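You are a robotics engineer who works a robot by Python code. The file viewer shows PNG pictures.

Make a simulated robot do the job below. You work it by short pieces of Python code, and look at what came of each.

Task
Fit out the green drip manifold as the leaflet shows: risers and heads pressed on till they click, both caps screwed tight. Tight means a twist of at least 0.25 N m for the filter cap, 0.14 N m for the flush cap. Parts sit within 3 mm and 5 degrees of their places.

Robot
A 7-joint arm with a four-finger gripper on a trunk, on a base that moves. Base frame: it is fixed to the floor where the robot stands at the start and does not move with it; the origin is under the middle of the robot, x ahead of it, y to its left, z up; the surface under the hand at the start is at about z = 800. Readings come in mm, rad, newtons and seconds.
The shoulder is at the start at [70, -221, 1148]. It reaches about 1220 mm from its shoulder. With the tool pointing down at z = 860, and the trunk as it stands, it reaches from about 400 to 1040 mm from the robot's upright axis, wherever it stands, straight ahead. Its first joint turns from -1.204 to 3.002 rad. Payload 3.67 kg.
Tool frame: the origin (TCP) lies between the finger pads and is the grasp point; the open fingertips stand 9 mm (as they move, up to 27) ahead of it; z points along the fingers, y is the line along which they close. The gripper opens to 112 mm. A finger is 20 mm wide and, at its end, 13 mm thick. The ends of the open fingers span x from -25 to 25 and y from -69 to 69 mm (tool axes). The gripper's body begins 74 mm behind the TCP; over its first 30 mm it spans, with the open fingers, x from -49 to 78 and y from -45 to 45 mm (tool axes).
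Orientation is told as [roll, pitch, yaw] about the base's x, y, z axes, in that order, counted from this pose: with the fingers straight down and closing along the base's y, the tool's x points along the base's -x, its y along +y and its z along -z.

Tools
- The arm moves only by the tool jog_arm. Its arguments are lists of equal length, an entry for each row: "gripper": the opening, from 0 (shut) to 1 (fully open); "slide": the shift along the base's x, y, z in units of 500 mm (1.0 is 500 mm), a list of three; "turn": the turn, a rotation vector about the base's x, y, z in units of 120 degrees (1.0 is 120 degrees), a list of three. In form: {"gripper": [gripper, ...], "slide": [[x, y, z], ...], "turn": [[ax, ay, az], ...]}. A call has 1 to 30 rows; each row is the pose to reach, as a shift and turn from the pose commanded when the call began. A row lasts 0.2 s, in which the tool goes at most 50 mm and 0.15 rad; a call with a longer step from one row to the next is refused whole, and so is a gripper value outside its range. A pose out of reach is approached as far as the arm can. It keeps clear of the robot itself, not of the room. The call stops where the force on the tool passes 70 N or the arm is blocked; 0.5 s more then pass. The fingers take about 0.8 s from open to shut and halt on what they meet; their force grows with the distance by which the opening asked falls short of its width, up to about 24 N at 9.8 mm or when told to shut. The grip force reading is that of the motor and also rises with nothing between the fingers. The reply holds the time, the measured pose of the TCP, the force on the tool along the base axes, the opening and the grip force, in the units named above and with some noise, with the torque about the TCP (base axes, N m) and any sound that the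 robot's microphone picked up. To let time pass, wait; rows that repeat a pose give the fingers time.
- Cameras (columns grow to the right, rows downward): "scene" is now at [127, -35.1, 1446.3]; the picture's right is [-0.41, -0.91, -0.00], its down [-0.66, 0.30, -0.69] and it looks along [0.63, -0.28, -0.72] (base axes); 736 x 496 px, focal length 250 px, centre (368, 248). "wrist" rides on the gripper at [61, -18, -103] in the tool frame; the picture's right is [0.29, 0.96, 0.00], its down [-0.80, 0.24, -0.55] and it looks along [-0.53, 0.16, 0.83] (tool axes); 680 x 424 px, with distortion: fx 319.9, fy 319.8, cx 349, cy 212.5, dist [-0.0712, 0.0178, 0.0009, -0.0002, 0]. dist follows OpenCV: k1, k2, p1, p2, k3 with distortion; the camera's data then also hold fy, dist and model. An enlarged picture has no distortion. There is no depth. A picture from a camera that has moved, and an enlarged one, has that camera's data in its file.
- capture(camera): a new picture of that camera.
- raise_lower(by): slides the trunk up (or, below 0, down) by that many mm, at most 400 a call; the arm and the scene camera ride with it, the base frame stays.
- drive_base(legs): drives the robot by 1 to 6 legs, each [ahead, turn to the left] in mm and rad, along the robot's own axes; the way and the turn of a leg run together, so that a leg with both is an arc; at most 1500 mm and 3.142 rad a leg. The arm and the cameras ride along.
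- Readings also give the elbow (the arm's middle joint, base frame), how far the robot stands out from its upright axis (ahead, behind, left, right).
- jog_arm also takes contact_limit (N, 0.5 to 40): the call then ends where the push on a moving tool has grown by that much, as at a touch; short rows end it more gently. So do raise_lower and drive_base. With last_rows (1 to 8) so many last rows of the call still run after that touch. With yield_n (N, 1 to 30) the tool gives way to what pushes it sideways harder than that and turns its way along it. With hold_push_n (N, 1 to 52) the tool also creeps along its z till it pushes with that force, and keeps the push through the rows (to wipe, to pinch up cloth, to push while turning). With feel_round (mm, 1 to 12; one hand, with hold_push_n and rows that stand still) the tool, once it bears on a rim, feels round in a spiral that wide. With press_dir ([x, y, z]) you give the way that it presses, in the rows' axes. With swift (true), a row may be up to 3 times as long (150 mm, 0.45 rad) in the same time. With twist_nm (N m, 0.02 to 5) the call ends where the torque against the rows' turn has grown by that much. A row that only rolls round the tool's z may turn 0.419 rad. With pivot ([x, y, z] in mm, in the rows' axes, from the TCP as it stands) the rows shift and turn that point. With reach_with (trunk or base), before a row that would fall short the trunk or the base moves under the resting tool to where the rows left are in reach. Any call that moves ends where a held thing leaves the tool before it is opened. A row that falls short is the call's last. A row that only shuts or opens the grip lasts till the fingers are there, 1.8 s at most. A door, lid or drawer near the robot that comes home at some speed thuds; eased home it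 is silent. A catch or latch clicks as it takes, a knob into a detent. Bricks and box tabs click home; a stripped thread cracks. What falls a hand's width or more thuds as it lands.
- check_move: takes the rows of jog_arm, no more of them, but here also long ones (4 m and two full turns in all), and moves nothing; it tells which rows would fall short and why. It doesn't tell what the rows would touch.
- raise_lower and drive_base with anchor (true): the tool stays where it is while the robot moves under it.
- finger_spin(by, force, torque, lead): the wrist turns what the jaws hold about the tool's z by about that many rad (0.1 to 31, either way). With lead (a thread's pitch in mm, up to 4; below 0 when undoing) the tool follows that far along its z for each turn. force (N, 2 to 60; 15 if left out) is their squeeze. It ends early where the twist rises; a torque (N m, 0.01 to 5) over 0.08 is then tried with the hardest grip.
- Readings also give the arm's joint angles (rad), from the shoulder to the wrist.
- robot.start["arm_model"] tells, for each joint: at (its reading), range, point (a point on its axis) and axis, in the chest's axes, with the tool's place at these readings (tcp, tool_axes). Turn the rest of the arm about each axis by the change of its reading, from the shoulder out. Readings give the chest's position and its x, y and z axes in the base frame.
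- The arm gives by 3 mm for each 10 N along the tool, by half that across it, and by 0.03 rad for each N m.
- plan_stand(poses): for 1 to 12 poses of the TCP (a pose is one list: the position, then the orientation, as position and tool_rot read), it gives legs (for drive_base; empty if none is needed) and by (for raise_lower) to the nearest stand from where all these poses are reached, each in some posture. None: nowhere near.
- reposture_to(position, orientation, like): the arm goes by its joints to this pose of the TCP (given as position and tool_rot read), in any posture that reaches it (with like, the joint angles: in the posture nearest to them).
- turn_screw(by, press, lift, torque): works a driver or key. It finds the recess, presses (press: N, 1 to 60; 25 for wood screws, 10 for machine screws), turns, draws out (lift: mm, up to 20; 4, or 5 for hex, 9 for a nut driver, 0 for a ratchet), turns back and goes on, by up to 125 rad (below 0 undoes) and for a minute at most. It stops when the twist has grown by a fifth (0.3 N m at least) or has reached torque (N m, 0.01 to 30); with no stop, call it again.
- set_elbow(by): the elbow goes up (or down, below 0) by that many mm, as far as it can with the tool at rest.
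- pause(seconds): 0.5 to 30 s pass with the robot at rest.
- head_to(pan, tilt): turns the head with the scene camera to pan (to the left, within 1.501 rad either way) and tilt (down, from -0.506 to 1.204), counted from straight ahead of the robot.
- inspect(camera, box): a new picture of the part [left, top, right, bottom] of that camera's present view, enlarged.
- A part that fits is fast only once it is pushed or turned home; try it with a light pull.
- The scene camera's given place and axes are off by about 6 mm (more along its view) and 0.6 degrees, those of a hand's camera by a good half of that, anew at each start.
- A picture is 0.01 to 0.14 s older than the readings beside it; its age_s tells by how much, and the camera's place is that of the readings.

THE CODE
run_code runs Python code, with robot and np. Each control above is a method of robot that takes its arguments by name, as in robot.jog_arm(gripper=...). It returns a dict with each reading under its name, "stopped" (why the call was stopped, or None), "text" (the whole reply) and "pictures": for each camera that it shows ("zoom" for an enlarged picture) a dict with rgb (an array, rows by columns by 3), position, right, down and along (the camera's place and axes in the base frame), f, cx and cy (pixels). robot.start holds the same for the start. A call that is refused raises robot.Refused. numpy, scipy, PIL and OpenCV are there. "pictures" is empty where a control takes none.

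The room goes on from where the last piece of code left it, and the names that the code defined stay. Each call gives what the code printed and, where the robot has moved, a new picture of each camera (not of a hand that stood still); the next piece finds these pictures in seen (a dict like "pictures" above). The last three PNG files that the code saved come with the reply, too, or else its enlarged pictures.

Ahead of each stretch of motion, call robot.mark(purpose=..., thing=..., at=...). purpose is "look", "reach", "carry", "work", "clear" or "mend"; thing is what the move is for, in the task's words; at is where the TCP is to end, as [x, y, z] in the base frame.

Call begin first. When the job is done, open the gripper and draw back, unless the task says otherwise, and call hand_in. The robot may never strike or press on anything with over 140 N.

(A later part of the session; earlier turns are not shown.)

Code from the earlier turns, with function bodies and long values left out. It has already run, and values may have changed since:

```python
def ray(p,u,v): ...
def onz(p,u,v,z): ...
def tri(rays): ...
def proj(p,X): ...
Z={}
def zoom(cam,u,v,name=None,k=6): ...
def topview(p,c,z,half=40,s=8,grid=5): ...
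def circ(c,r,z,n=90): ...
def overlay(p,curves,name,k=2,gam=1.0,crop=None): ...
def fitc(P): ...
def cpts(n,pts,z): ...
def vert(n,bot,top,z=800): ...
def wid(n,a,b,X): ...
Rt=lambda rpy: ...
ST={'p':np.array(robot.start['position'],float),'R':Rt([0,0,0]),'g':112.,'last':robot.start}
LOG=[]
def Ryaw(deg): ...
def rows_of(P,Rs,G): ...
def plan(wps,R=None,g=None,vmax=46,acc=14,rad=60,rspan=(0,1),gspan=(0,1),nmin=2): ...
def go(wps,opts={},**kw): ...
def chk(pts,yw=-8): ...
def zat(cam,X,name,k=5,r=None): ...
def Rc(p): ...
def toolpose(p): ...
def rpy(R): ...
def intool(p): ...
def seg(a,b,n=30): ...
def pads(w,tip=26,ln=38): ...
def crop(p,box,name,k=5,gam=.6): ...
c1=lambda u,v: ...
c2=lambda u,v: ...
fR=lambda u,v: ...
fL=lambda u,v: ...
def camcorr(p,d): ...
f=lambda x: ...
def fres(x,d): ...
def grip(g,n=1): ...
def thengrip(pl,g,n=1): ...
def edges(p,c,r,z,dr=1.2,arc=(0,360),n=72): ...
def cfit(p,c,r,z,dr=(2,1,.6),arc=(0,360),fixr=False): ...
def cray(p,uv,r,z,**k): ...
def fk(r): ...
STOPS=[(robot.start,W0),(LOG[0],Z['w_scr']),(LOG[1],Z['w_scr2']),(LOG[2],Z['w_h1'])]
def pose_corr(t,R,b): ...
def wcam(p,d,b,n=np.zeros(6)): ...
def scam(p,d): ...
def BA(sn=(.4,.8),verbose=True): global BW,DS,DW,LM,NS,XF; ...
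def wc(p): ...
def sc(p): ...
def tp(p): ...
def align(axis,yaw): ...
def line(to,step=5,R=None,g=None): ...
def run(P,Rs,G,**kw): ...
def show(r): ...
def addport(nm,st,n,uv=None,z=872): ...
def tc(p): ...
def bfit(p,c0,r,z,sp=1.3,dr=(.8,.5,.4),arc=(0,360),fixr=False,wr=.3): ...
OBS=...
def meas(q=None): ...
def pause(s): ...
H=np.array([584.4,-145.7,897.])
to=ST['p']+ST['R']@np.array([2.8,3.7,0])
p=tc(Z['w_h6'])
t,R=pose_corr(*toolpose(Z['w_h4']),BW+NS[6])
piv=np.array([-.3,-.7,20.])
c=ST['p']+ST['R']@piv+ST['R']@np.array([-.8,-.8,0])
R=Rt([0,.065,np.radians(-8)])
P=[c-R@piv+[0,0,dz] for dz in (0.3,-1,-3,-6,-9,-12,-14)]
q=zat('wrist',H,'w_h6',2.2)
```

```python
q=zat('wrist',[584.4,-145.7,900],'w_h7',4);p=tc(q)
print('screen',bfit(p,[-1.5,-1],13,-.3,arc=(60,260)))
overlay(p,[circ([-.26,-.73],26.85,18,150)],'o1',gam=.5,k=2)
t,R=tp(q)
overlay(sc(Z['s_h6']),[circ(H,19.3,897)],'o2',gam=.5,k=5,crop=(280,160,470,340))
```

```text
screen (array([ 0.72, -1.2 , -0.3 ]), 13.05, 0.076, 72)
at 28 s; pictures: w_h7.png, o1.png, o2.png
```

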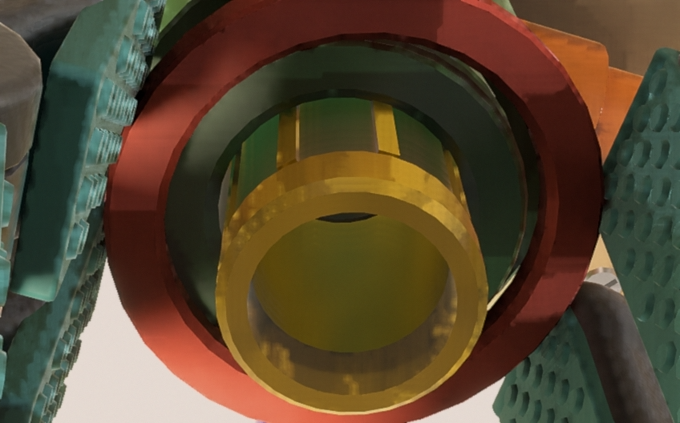

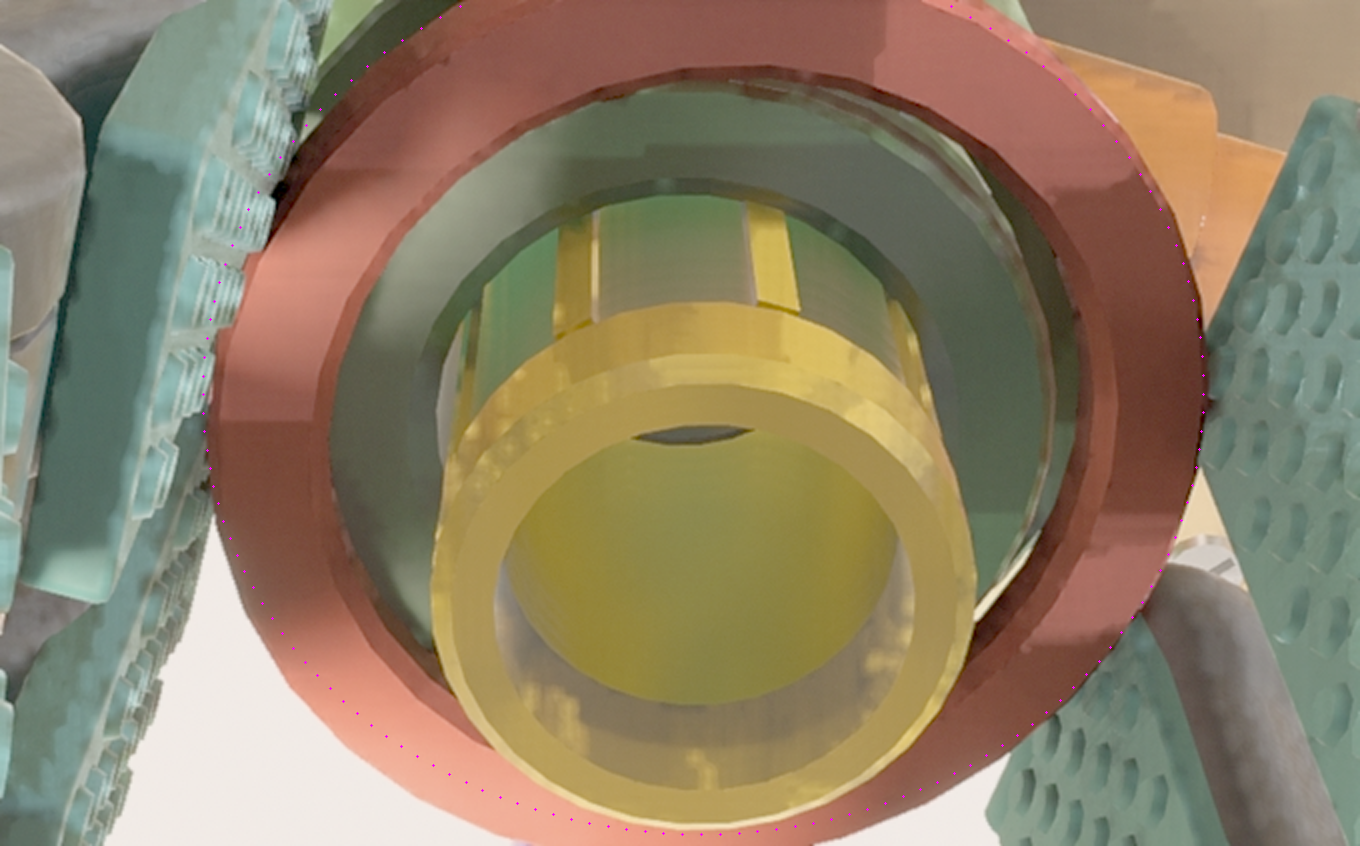

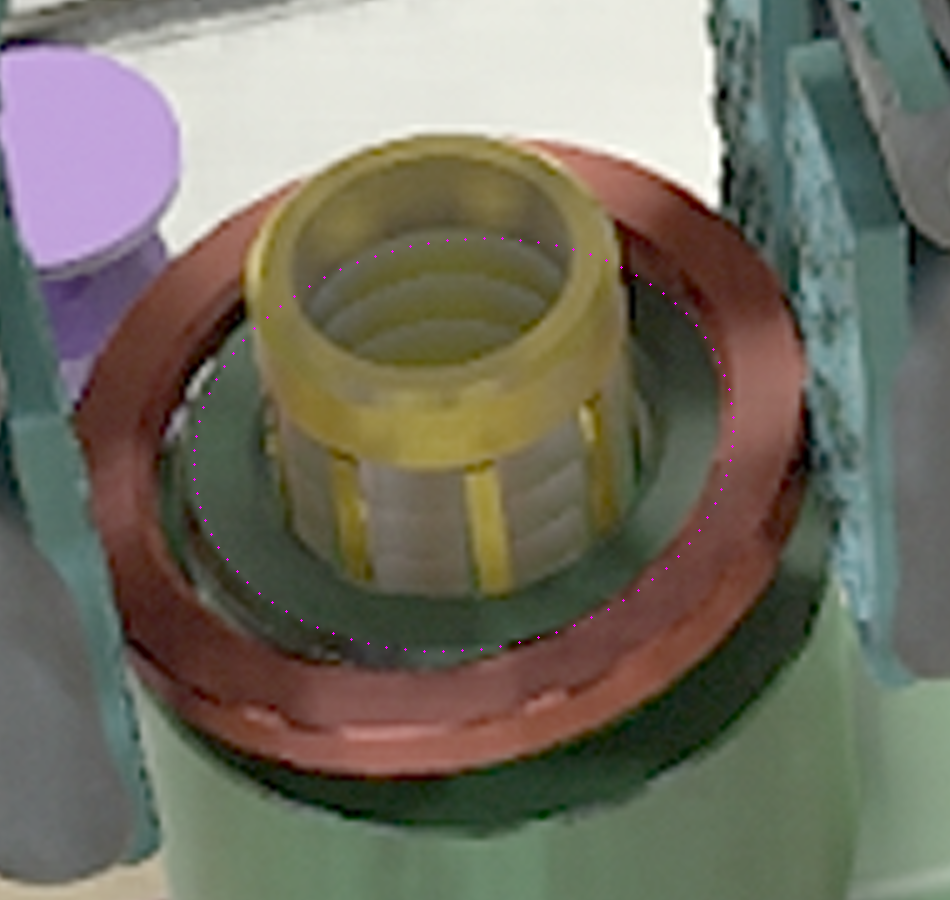

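```python
c=ST['p']+[.4,-1.2,0]
P=[c+[0,0,dz] for dz in (0.3,-1,-3,-6,-9,-11.5)]
r=run(P,[ST['R']]*len(P),[47]*len(P),contact_limit=5)
q=zat('wrist',H,'w_h6',2.2);print(tp(q)[0]);zat('scene',H,'s_h6',8);
overlay(sc(Z['s_h6']),[circ(H,26.8,888.5)],'o2',gam=.5,k=5,crop=(280,160,470,350))
```

```text
{'t': 30.1, 'position': [583.8, -144.5, 907.6], 'tool_rot': [0.004, 0.059, -0.138], 'wrist_force': [0.1, -0.2, 0.8], 'wrist_torque': [0.04, -0.02, 0.0], 'grip_width': 50.8, 'gripper_force': 7.5}
    joint angles: [2.515, 0.147, 0.258, 2.169, -0.532, -0.503, 0.757]
    elbow: [400.8, -286.2, 1547.1]
    joints allow a turn about the tool's z of: [2.094, -4.363]
    trunk travel left (down, up): [-597.0, 243.0]
    stopped in row 6: the force on the tool changed by as much as was asked; the commanded pose now lies on the row's line, as far along as the tool got
    cmd [ 586.46 -147.18  907.6 ] [  -0.     65.   -139.63]
[ 584.83 -145.76  907.  ]
at 30 s; pictures: scene, wrist, w_h6.png, s_h6.png, o2.png
```

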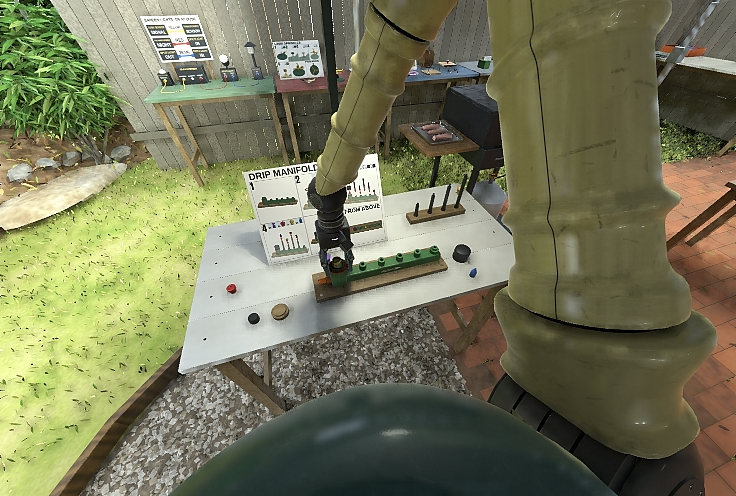

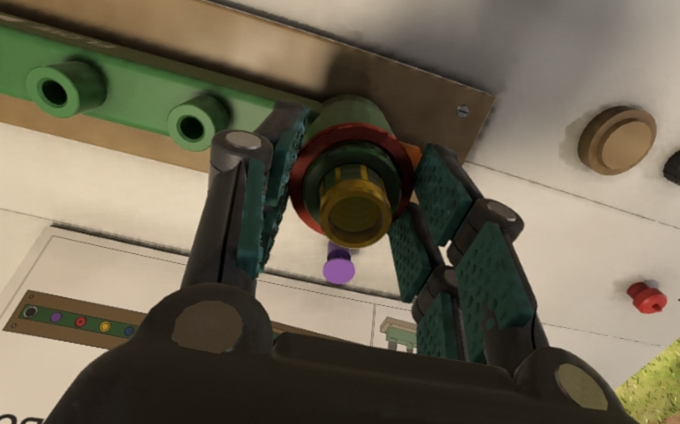

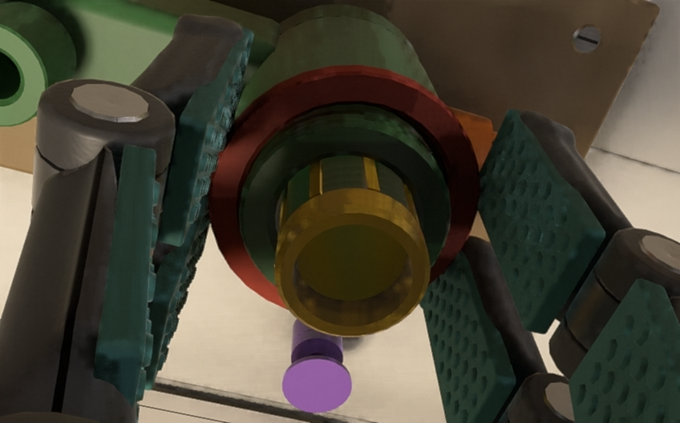

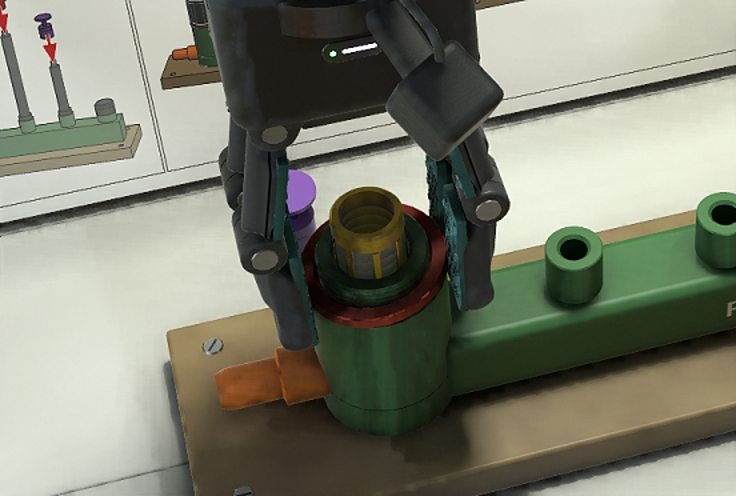

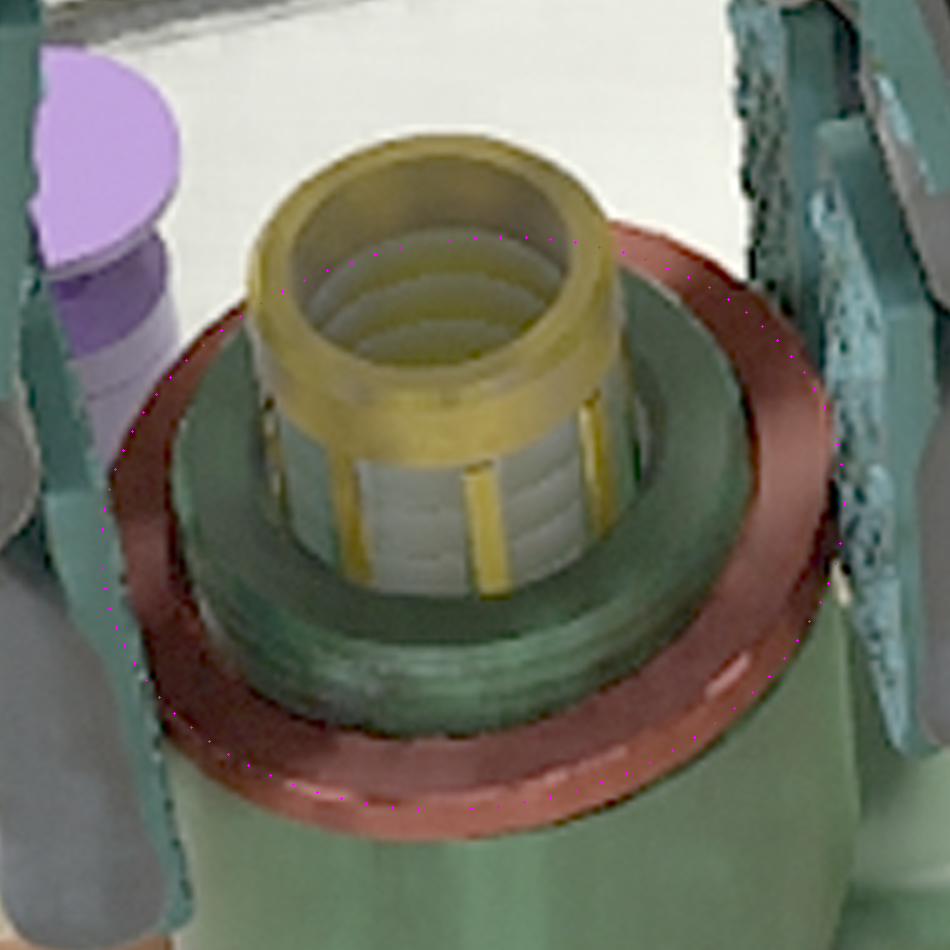

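```python
Z['t']=wc(Z['w_cap']);Z['t2']=sc(Z['s_p'])
for z in (836,838,840):
    print(z,cpts('t',[(212,275),(250,165),(340,90),(420,75),(510,115),(535,190),(492,295),(400,363),(325,377),(235,345)],z),cpts('t2',[(209,238),(335,255),(265,201),(280,293)],z))
ST['p']=meas()
robot.mark(purpose='clear',thing='red sealing ring',at=[584,-146,955])
p0=ST['p'].copy()
r=run([p0,p0+[0,0,8],p0+[0,0,28],p0+[0,0,50]],[ST['R'],ST['R'],Ryaw(-8),Ryaw(-8)],[66]*4)
robot.mark(purpose='reach',thing='filter cap',at=[517,-559,841])
pl=plan([[517,-559,965],[517,-559,875]],R=Ryaw(-8),g=68,rad=[80],acc=12)
print(robot.check_move(**rows_of(*pl))['text'])
r=run(*pl)
q=zat('wrist',[517,-559,835],'w_c2',2.5);print(tp(q)[0]);zat('wrist',LM['fl'],'w5_fl',4);zat('scene',H,'s_h8',10);
```

```text
836 (array([ 517.26, -559.81]), np.float64(53.38860536757479)) (array([ 518.57, -561.64]), np.float64(52.31274871799269))
838 (array([ 516.82, -561.16]), np.float64(52.855803006593035)) (array([ 517.29, -559.92]), np.float64(52.141881250856066))
840 (array([ 516.39, -562.51]), np.float64(52.32300064560463)) (array([ 516.  , -558.19]), np.float64(51.97101378379368))
{'t': 31.6, 'position': [584.5, -143.9, 958.4], 'tool_rot': [-0.002, -0.001, -0.138], 'wrist_force': [-0.6, 0.3, -0.2], 'wrist_torque': [0.01, 0.05, 0.05], 'grip_width': 65.8, 'gripper_force': 0.0}
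    joint angles: [2.625, 0.14, 0.264, 2.197, -0.517, -0.525, 0.761]
    elbow: [353.7, -284.9, 1581.9]
    joints allow a turn about the tool's z of: [2.094, -4.363]
    trunk travel left (down, up): [-597.0, 243.0]
    cmd [ 584.32 -145.13  957.3 ] [   0.      0.   -139.63]
every row is in reach
{'t': 34.8, 'position': [518.3, -558.3, 874.7], 'tool_rot': [0.003, 0.003, -0.138], 'wrist_force': [0.3, 0.4, 0.1], 'wrist_torque': [0.0, 0.0, 0.02], 'grip_width': 68.2, 'gripper_force': 0.1}
    joint angles: [2.747, 0.695, -0.391, 2.096, -0.892, -0.541, 0.269]
    elbow: [250.8, -565.9, 1497.2]
    joints allow a turn about the tool's z of: [4.538, -3.491]
    trunk travel left (down, up): [-597.0, 243.0]
    cmd [ 517. -559.  875.] [   0.      0.   -139.63]
[ 519.62 -558.47  874.3 ]
at 35 s; pictures: scene, wrist, w_c2.png, w5_fl.png, s_h8.png
```

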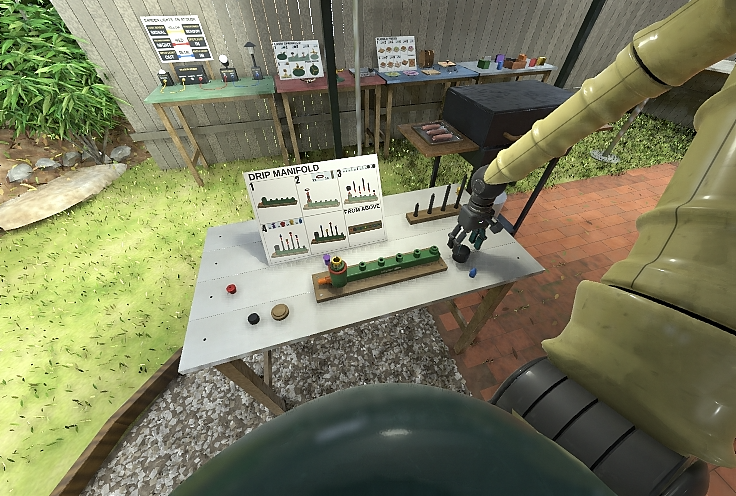

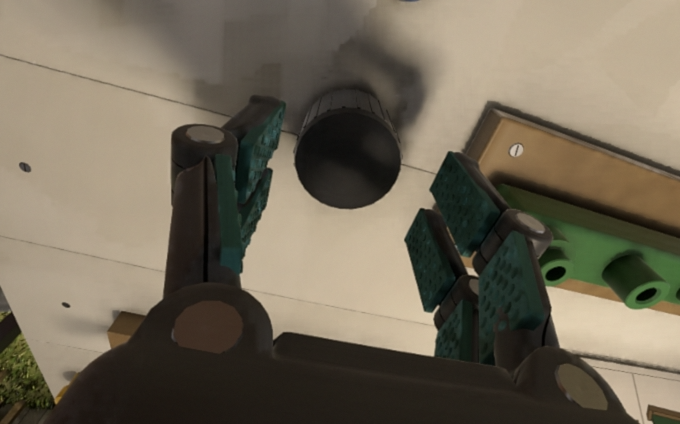

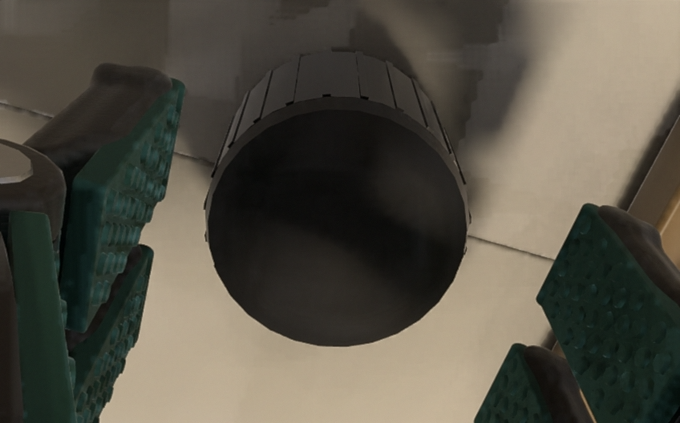

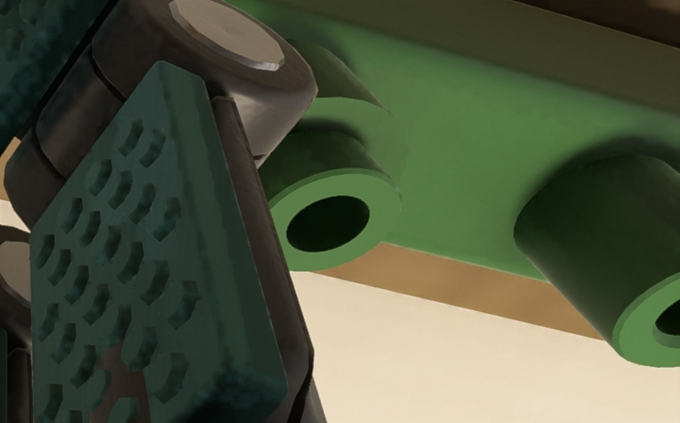

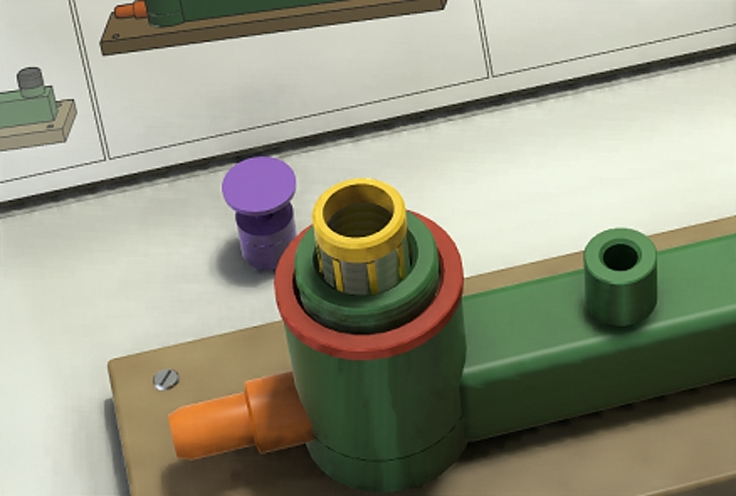

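```python
p=tc(q)
for z in (35,37,39):print(bfit(p,onz(p,337,220,z),25,z,arc=(90,260),wr=0))
Z['t']=p;print(cpts('t',[(240,105),(270,68),(300,54),(340,48),(386,60),(420,88)],73.5))
c=bfit(p,onz(p,337,220,37),25,37,arc=(90,260),wr=0)[0]
STOPS.append((LOG[-1],Z['w_c2']));OBS.append(('fl',len(STOPS)-1,'w5_fl',327,223,1.5))
zat('wrist',LM['D'],'w5_D',6)
```

```text
(array([ 0.45, -3.62, 35.  ]), 23.5, 0.091, 71)
(array([ 2.76, -1.4 , 37.  ]), 24.72, 0.168, 72)
(array([ 3.65, -1.86, 39.  ]), 25.38, 0.183, 70)
(array([ 2.72, -3.28]), np.float64(49.609525820314985))
at 35 s; pictures: w5_D.png
```

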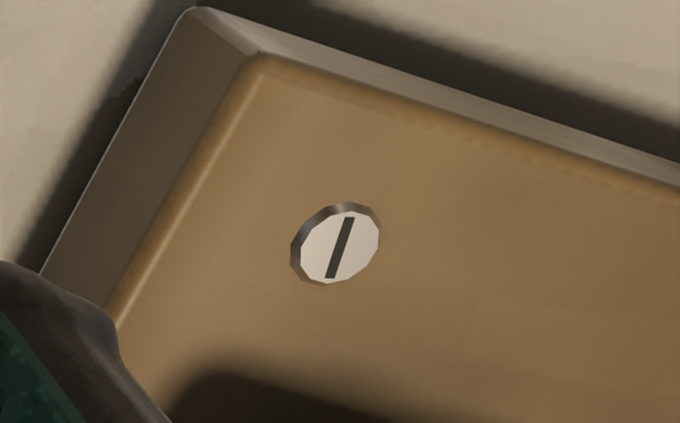

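```python
OBS.append(('D',len(STOPS)-1,'w5_D',338,245,2))
for z in (35,37,39):print(cpts('t',[(208,228),(222,285),(270,331),(337,347),(405,330),(452,283),(467,228),(440,155),(337,109),(235,157)],z))
c,dd=cpts('t',[(208,228),(222,285),(270,331),(337,347),(405,330),(452,283),(467,228),(440,155),(337,109),(235,157)],36.5)
ST['p']=meas(q);to=ST['p']+ST['R']@np.r_[c,0];to[2]=841;print(to)
r=run(*thengrip(plan([[to[0],to[1],862],to],g=64,acc=7),36,2))
q=zat('wrist',[517,-559,835],'w_c3',2.2);print(tp(q)[0])
overlay(tc(q),[circ([0,0],25,2.5,120),circ([0,0],26,40,120)],'o1',gam=.5)
zat('scene',[517,-559,835],'s_c3',8);
```

```text
(array([ 0.87, -2.35]), np.float64(49.73465549690841))
(array([-0.03, -2.07]), np.float64(50.46045995053976))
(array([-0.94, -1.79]), np.float64(51.18626440417109))
[ 518.47 -560.47  841.  ]
{'t': 36.8, 'position': [518.5, -560.9, 842.2], 'tool_rot': [0.001, -0.004, -0.137], 'wrist_force': [-0.2, -1.1, -0.8], 'wrist_torque': [0.06, 0.05, 0.01], 'grip_width': 50.4, 'gripper_force': 23.9}
    mean force: [0.15, 0.2, 0.25]
    joint angles: [2.672, 0.698, -0.389, 2.087, -0.913, -0.468, 0.284]
    elbow: [276.0, -567.6, 1484.8]
    joints allow a turn about the tool's z of: [4.538, -3.491]
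    trunk travel left (down, up): [-597.0, 243.0]
    cmd [ 518.47 -560.47  841.  ] [   0.      0.   -139.63]
[ 517.6  -562.1   840.85]
at 37 s; pictures: scene, wrist, w_c3.png, o1.png, s_c3.png
```

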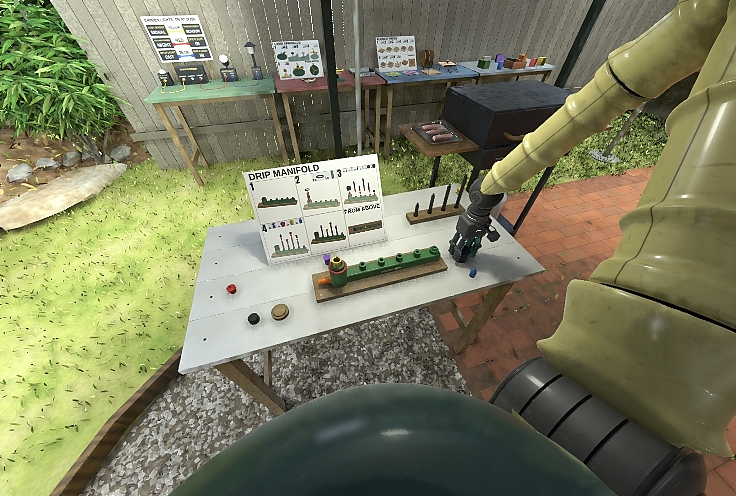

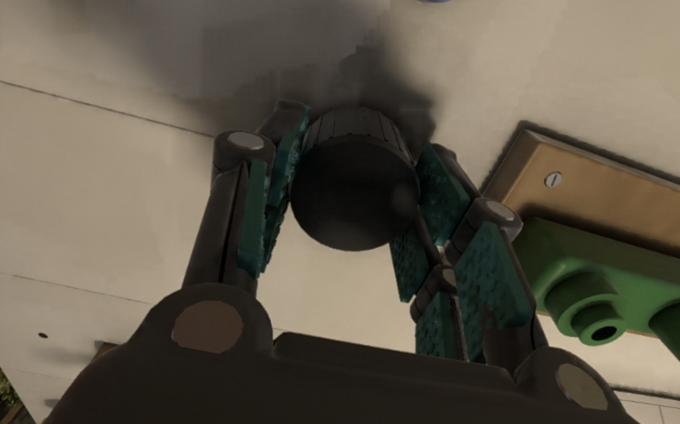

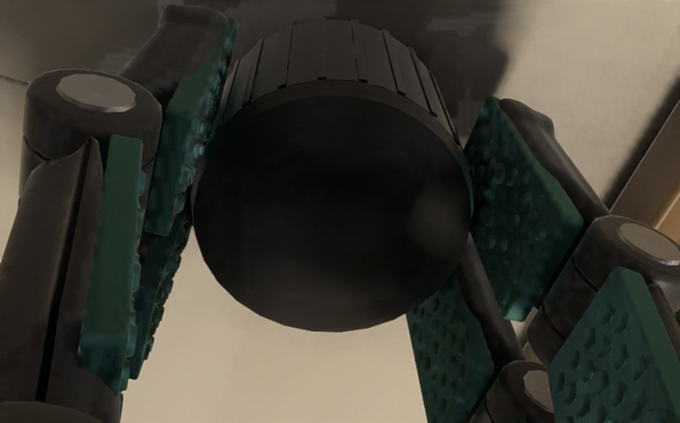

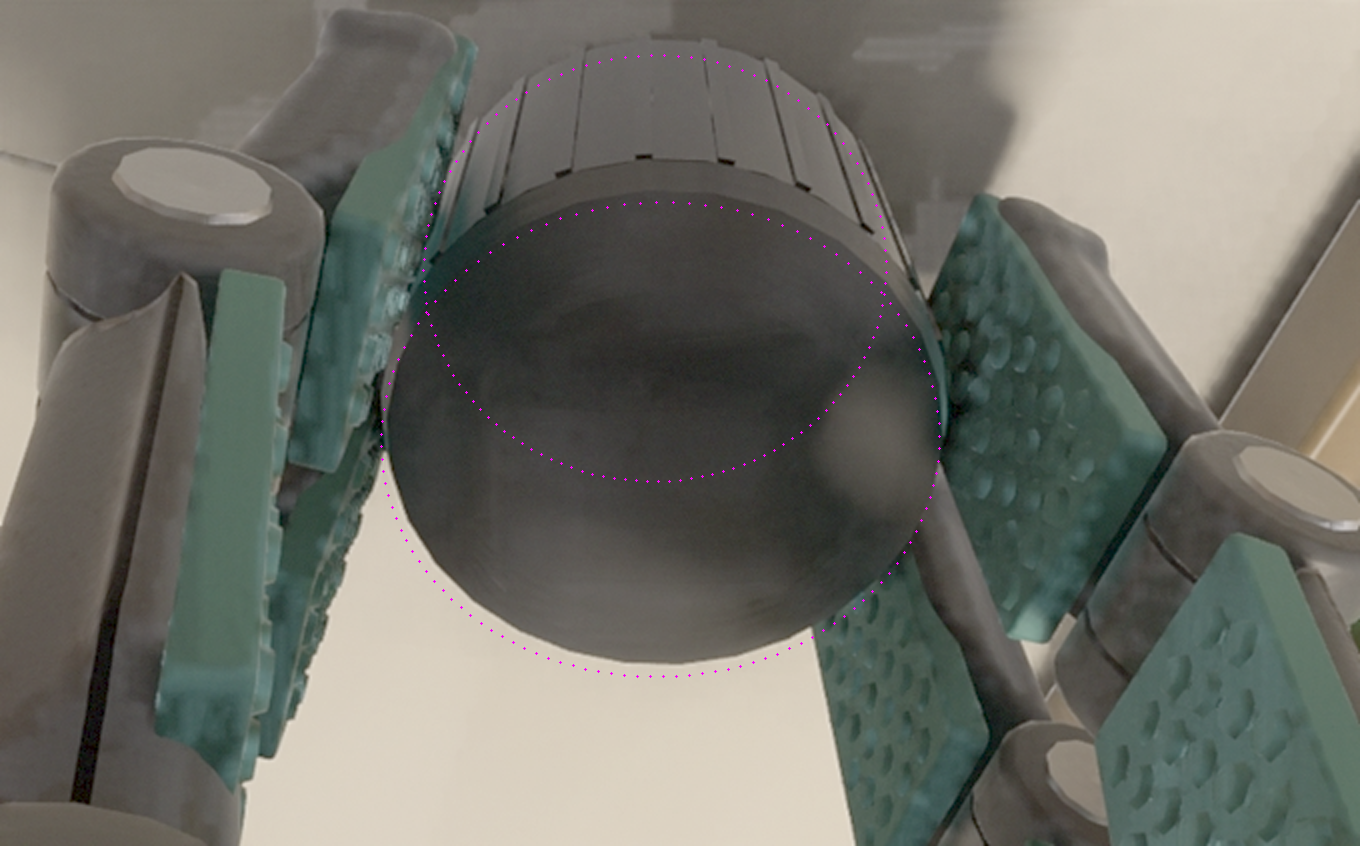

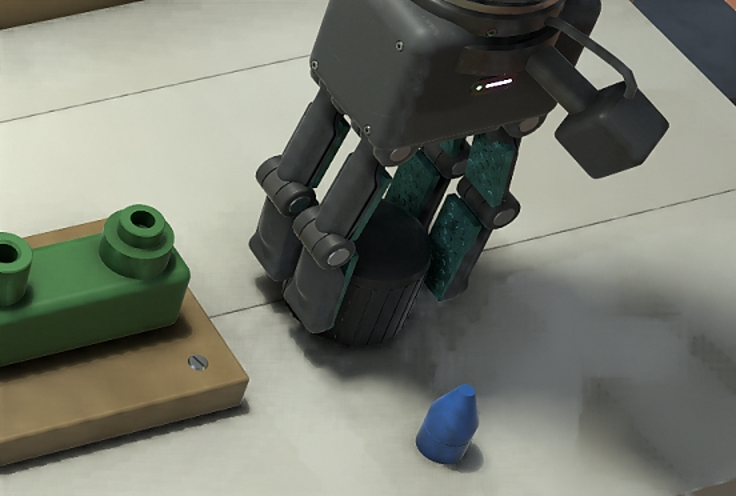

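```python
ST['p']=(ST['p']+meas(q))/2
robot.mark(purpose='carry',thing='filter cap',at=[584.4,-145.7,935])
pl=plan([[518,-561,985],[584.4,-145.7,990],[584.4,-145.7,946]],R=Ryaw(100),rad=[80,24],acc=10,rspan=(.08,.92))
print(len(pl[0]),robot.check_move(**rows_of(*pl))['text'])
print(np.array(pl[0])[:8])
```

```text
20 every row is in reach
[[ 518.25 -560.99  846.74]
 [ 518.23 -560.99  860.03]
 [ 518.19 -560.99  881.15]
 [ 518.16 -560.86  910.09]
 [ 519.18 -554.1   945.2 ]
 [ 522.64 -532.12  972.75]
 [ 527.93 -498.93  984.68]
 [ 533.59 -463.47  986.17]]
at 37 s; pictures: scene, wrist
```

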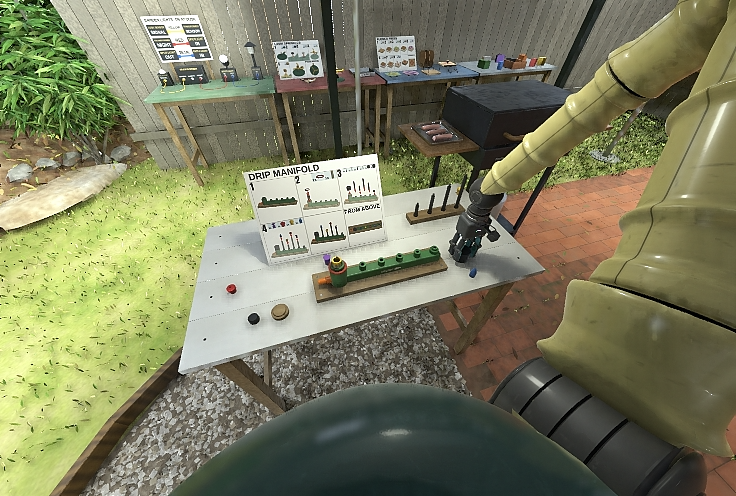

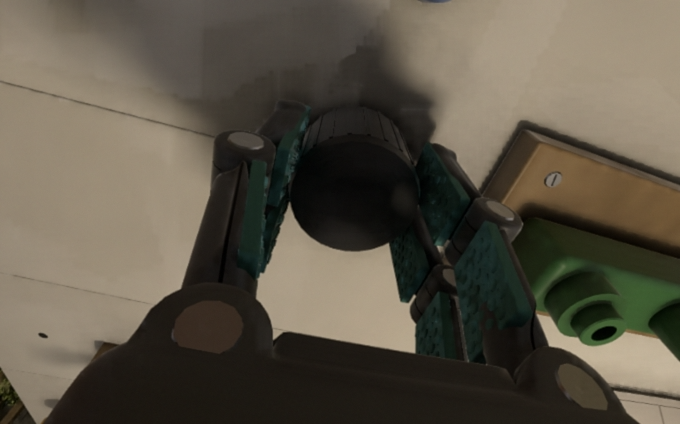

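```python
pl=plan([[518,-561,985],[584.4,-145.7,990],[584.4,-145.7,946]],R=Ryaw(125),rad=[80,24],acc=10,rspan=(.06,.94))
t=robot.check_move(**rows_of(*pl))['text'];print(t)
if 'every' in t:
    r=run(*pl)
    q=zat('wrist',H,'w_c4',2.2);print(tp(q)[0]);zat('scene',H,'s_c4',8)
    t,R=tp(q)
    overlay(wc(q),[circ(H,26.9,888.5,120),circ(H,25.3,817,120)],'o1',gam=.6)
    overlay(sc(Z['s_c4']),[circ(H,26.9,888.5,120),circ([0,0],26,41.5)@R.T+t],'o2',gam=.6,k=3,crop=(230,60,530,380))
```

```text
every row is in reach
{'t': 41.8, 'position': [582.7, -145.8, 946.5], 'tool_rot': [0.001, 0.0, 2.18], 'wrist_force': [-0.1, 0.6, -0.3], 'wrist_torque': [-0.02, 0.0, -0.01], 'grip_width': 50.4, 'gripper_force': 24.1}
    joint angles: [2.473, 0.456, 0.503, 2.203, -1.049, -0.766, -1.108]
    elbow: [391.5, -434.4, 1501.0]
    joints allow a turn about the tool's z of: [4.014, -2.094]
    trunk travel left (down, up): [-597.0, 243.0]
    cmd [ 584.4 -145.7  946. ] [   0.      0.   2181.66]
[ 582.66 -147.49  945.26]
at 42 s; pictures: scene, wrist, s_c4.png, o1.png, o2.png
```

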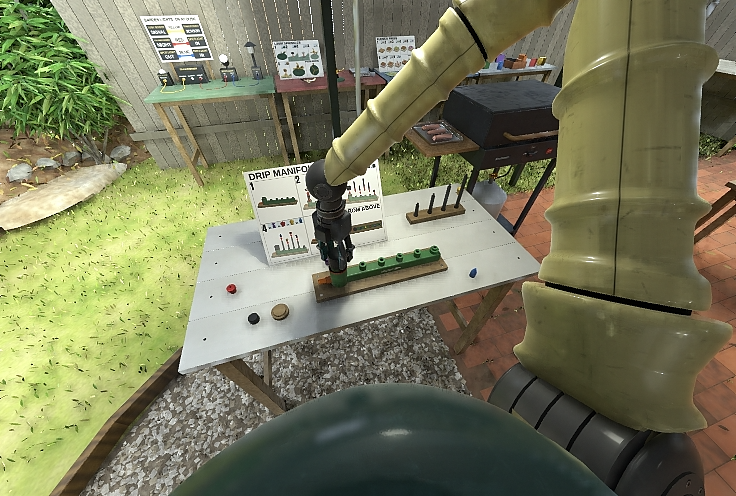

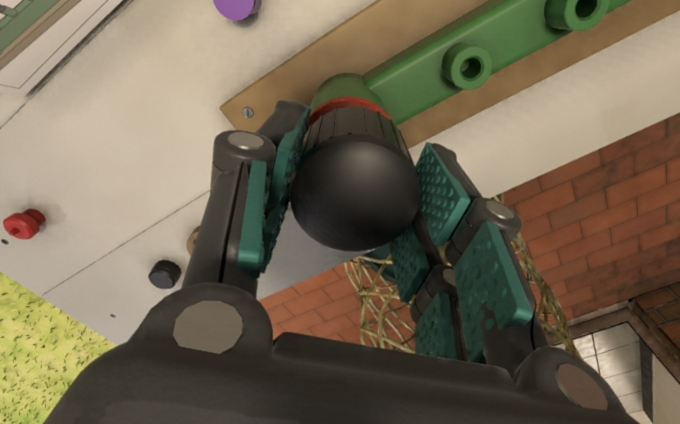

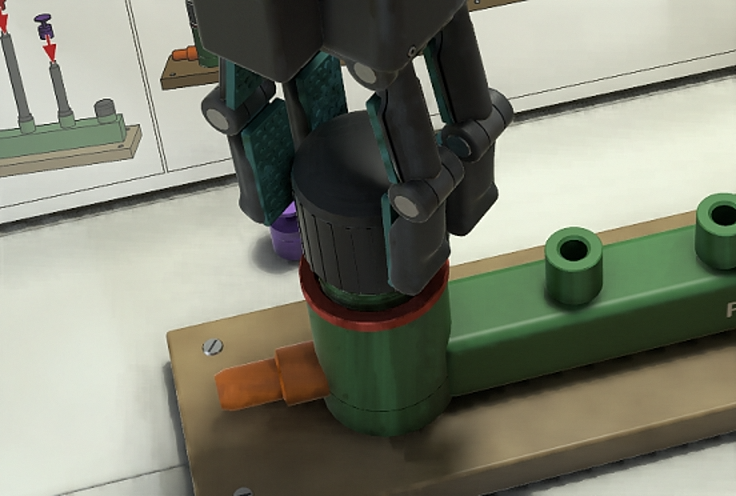

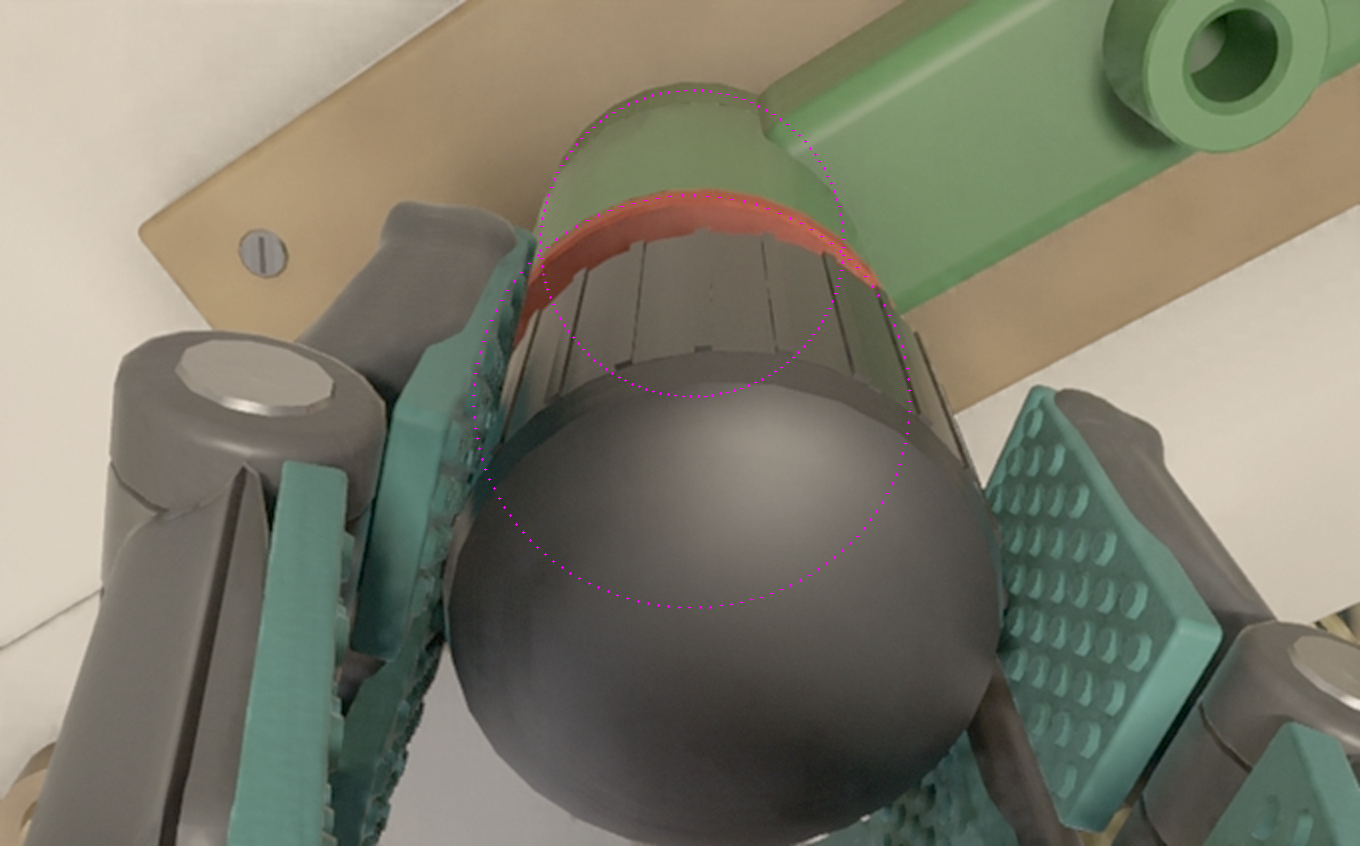

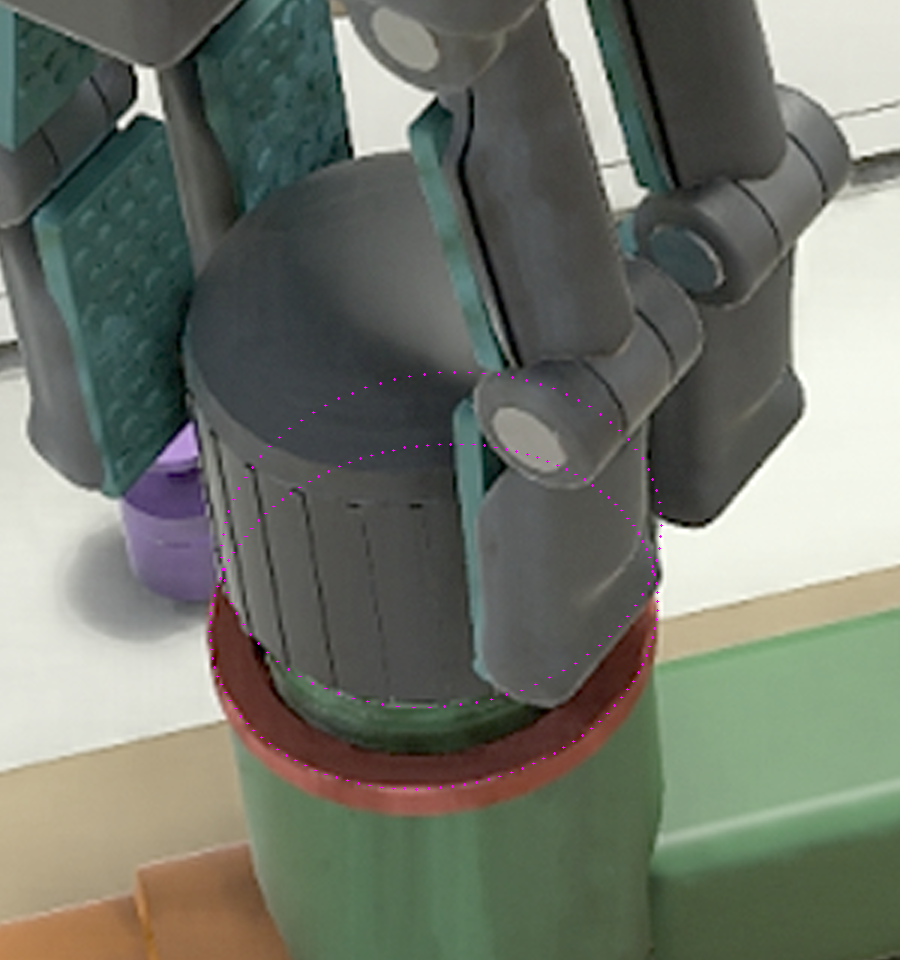

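```python
STOPS.append((LOG[-1],Z['w_c4']));k=len(STOPS)-1
zat('wrist',LM['p1'],'w6_p1',5);addport('p1',k,'w6_p1',z=871.2);OBS.append(('A',k,'w_c4',131.2,126.5,1))
zat('wrist',[568,115,815],'w6_flush',6);zat('wrist',[698,166,815],'w6_red',6)
BA(sn=(.8,1.2))
t,R=pose_corr(*toolpose(Z['w_c4']),BW+NS[k]);print(t,rpy(R))
a=(LM['p1']-LM['p4']);a/=np.linalg.norm(a);print(LM['p1']+a*74.5)
```

```text
p1 w6_p1 (array([ 574.38, -220.54,  871.2 ]), np.float64(6.420910985299911), 0.014928762513116922, 72)
cost 38.44827381575813 150
[ 1.5  -3.59  0.52 -5.82 -0.41 -3.9 ]
[-0.31  0.82 -0.11  0.96 -0.08  0.69]
[-1.4   0.4   2.21  1.83 -1.17 -2.67]
[[-0.66 -0.43 -0.22 -0.31 -0.72 -0.17]
 [-0.38  0.56  0.7   0.8   0.56  0.23]
 [ 0.59  0.12 -0.42 -0.07  0.44 -0.69]
 [ 0.82  0.48  0.71 -0.25  0.99 -0.01]
 [-0.37 -0.93 -0.06  0.47 -1.02 -0.53]
 [ 0.26 -0.15  0.49 -0.01 -0.07 -0.07]
 [-0.32  0.97 -0.45 -0.05  0.04  0.18]
 [ 0.93  0.01 -0.02 -0.56 -0.04  0.99]
 [-0.85 -0.63 -0.74 -0.02 -0.18  0.07]]
[ 0.21  0.13  0.21  0.12 -0.22 -0.06  0.18  0.11  0.06 -0.04  0.   -0.01  0.22 -0.13 -0.13 -0.2   0.01 -0.02  0.03 -0.36  0.44 -0.07  0.42  1.15  1.55  1.15
 -0.39  0.3  -0.19  0.13 -0.87 -0.22 -0.4   0.02  0.17 -0.03 -0.76 -0.48 -0.11 -1.04 -0.09  0.05  0.1  -0.01  0.1   0.04 -0.07  0.28  0.22 -0.08  0.43  0.16
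 -0.   -0.18  0.02  0.2   0.13  0.24 -0.    0.    0.01  0.03 -0.03 -0.    0.03 -0.13 -0.16  0.02 -0.38 -0.23 -0.03  0.5   0.15  0.03 -0.    0.08 -0.   -0.25
 -0.36  0.05  0.12 -0.15 -0.15  0.03 -0.   -0.21 -0.08  0.63]
A [628.75 -87.79 817.74]
B [557.46 -77.92 817.73]
C [ 574.95 -480.02  817.74]
D [ 503.86 -470.28  817.74]
H [ 583.41 -146.51  897.21]
fl [ 541.89 -457.52  871.26]
p1 [ 574.39 -219.66  871.67]
p2 [ 566.25 -279.05  871.66]
p3 [ 558.11 -338.54  871.67]
p4 [ 549.94 -397.88  871.67]
ring [559.9   44.9  815.56]
t1 [703.29 226.4  798.43]
t2 [ 568.25 -762.12  798.43]
[ 582.8  -146.37  946.18] [0.   0.   2.18]
[ 584.51 -145.85  871.67]
at 42 s; pictures: w6_p1.png, w6_flush.png, w6_red.png
```

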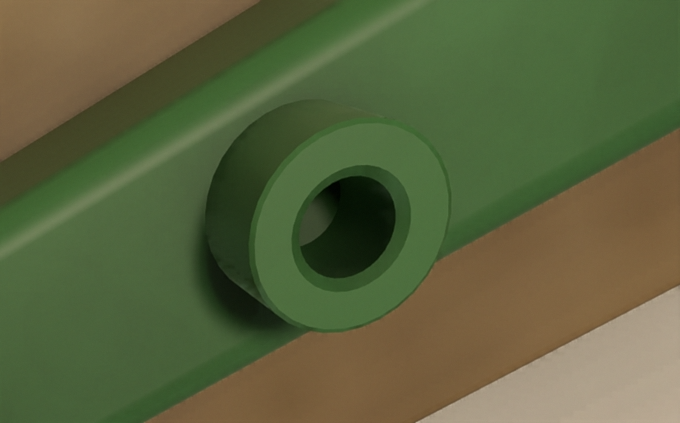

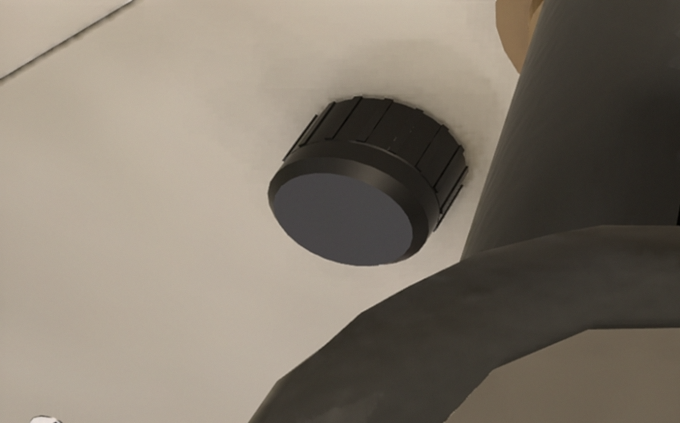

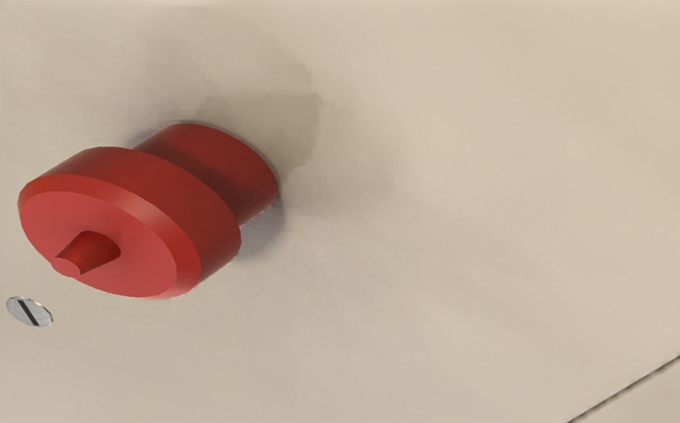

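```python
OBS.append(('t1',k,'w6_red',29.5,312,1))
ST['p']=t.copy();c=t+[1.4,.5,0]
P=[np.r_[c[:2],z] for z in (945,942,939,936,933,930)]
r=run(P,[ST['R']]*len(P),[36]*len(P),contact_limit=6)
q=zat('wrist',H,'w_c5',2.2);print(tp(q)[0]);zat('scene',H,'s_c5',10);
```

```text
{'t': 43.3, 'position': [584.5, -144.2, 940.8], 'tool_rot': [0.001, 0.0, 2.182], 'wrist_force': [-1.6, 0.4, 1.2], 'wrist_torque': [-0.03, -0.01, 0.01], 'grip_width': 50.1, 'gripper_force': 23.7}
    joint angles: [2.461, 0.447, 0.499, 2.199, -1.056, -0.754, -1.103]
    elbow: [395.6, -429.0, 1498.8]
    joints allow a turn about the tool's z of: [3.84, -2.094]
    trunk travel left (down, up): [-597.0, 243.0]
    stopped in row 5: the force on the tool changed by as much as was asked; the commanded pose now lies on the row's line, as far along as the tool got
    cmd [ 584.2  -145.87  940.8 ] [   0.      0.   2181.66]
[ 585.22 -144.39  938.85]
at 43 s; pictures: scene, wrist, w_c5.png, s_c5.png
```

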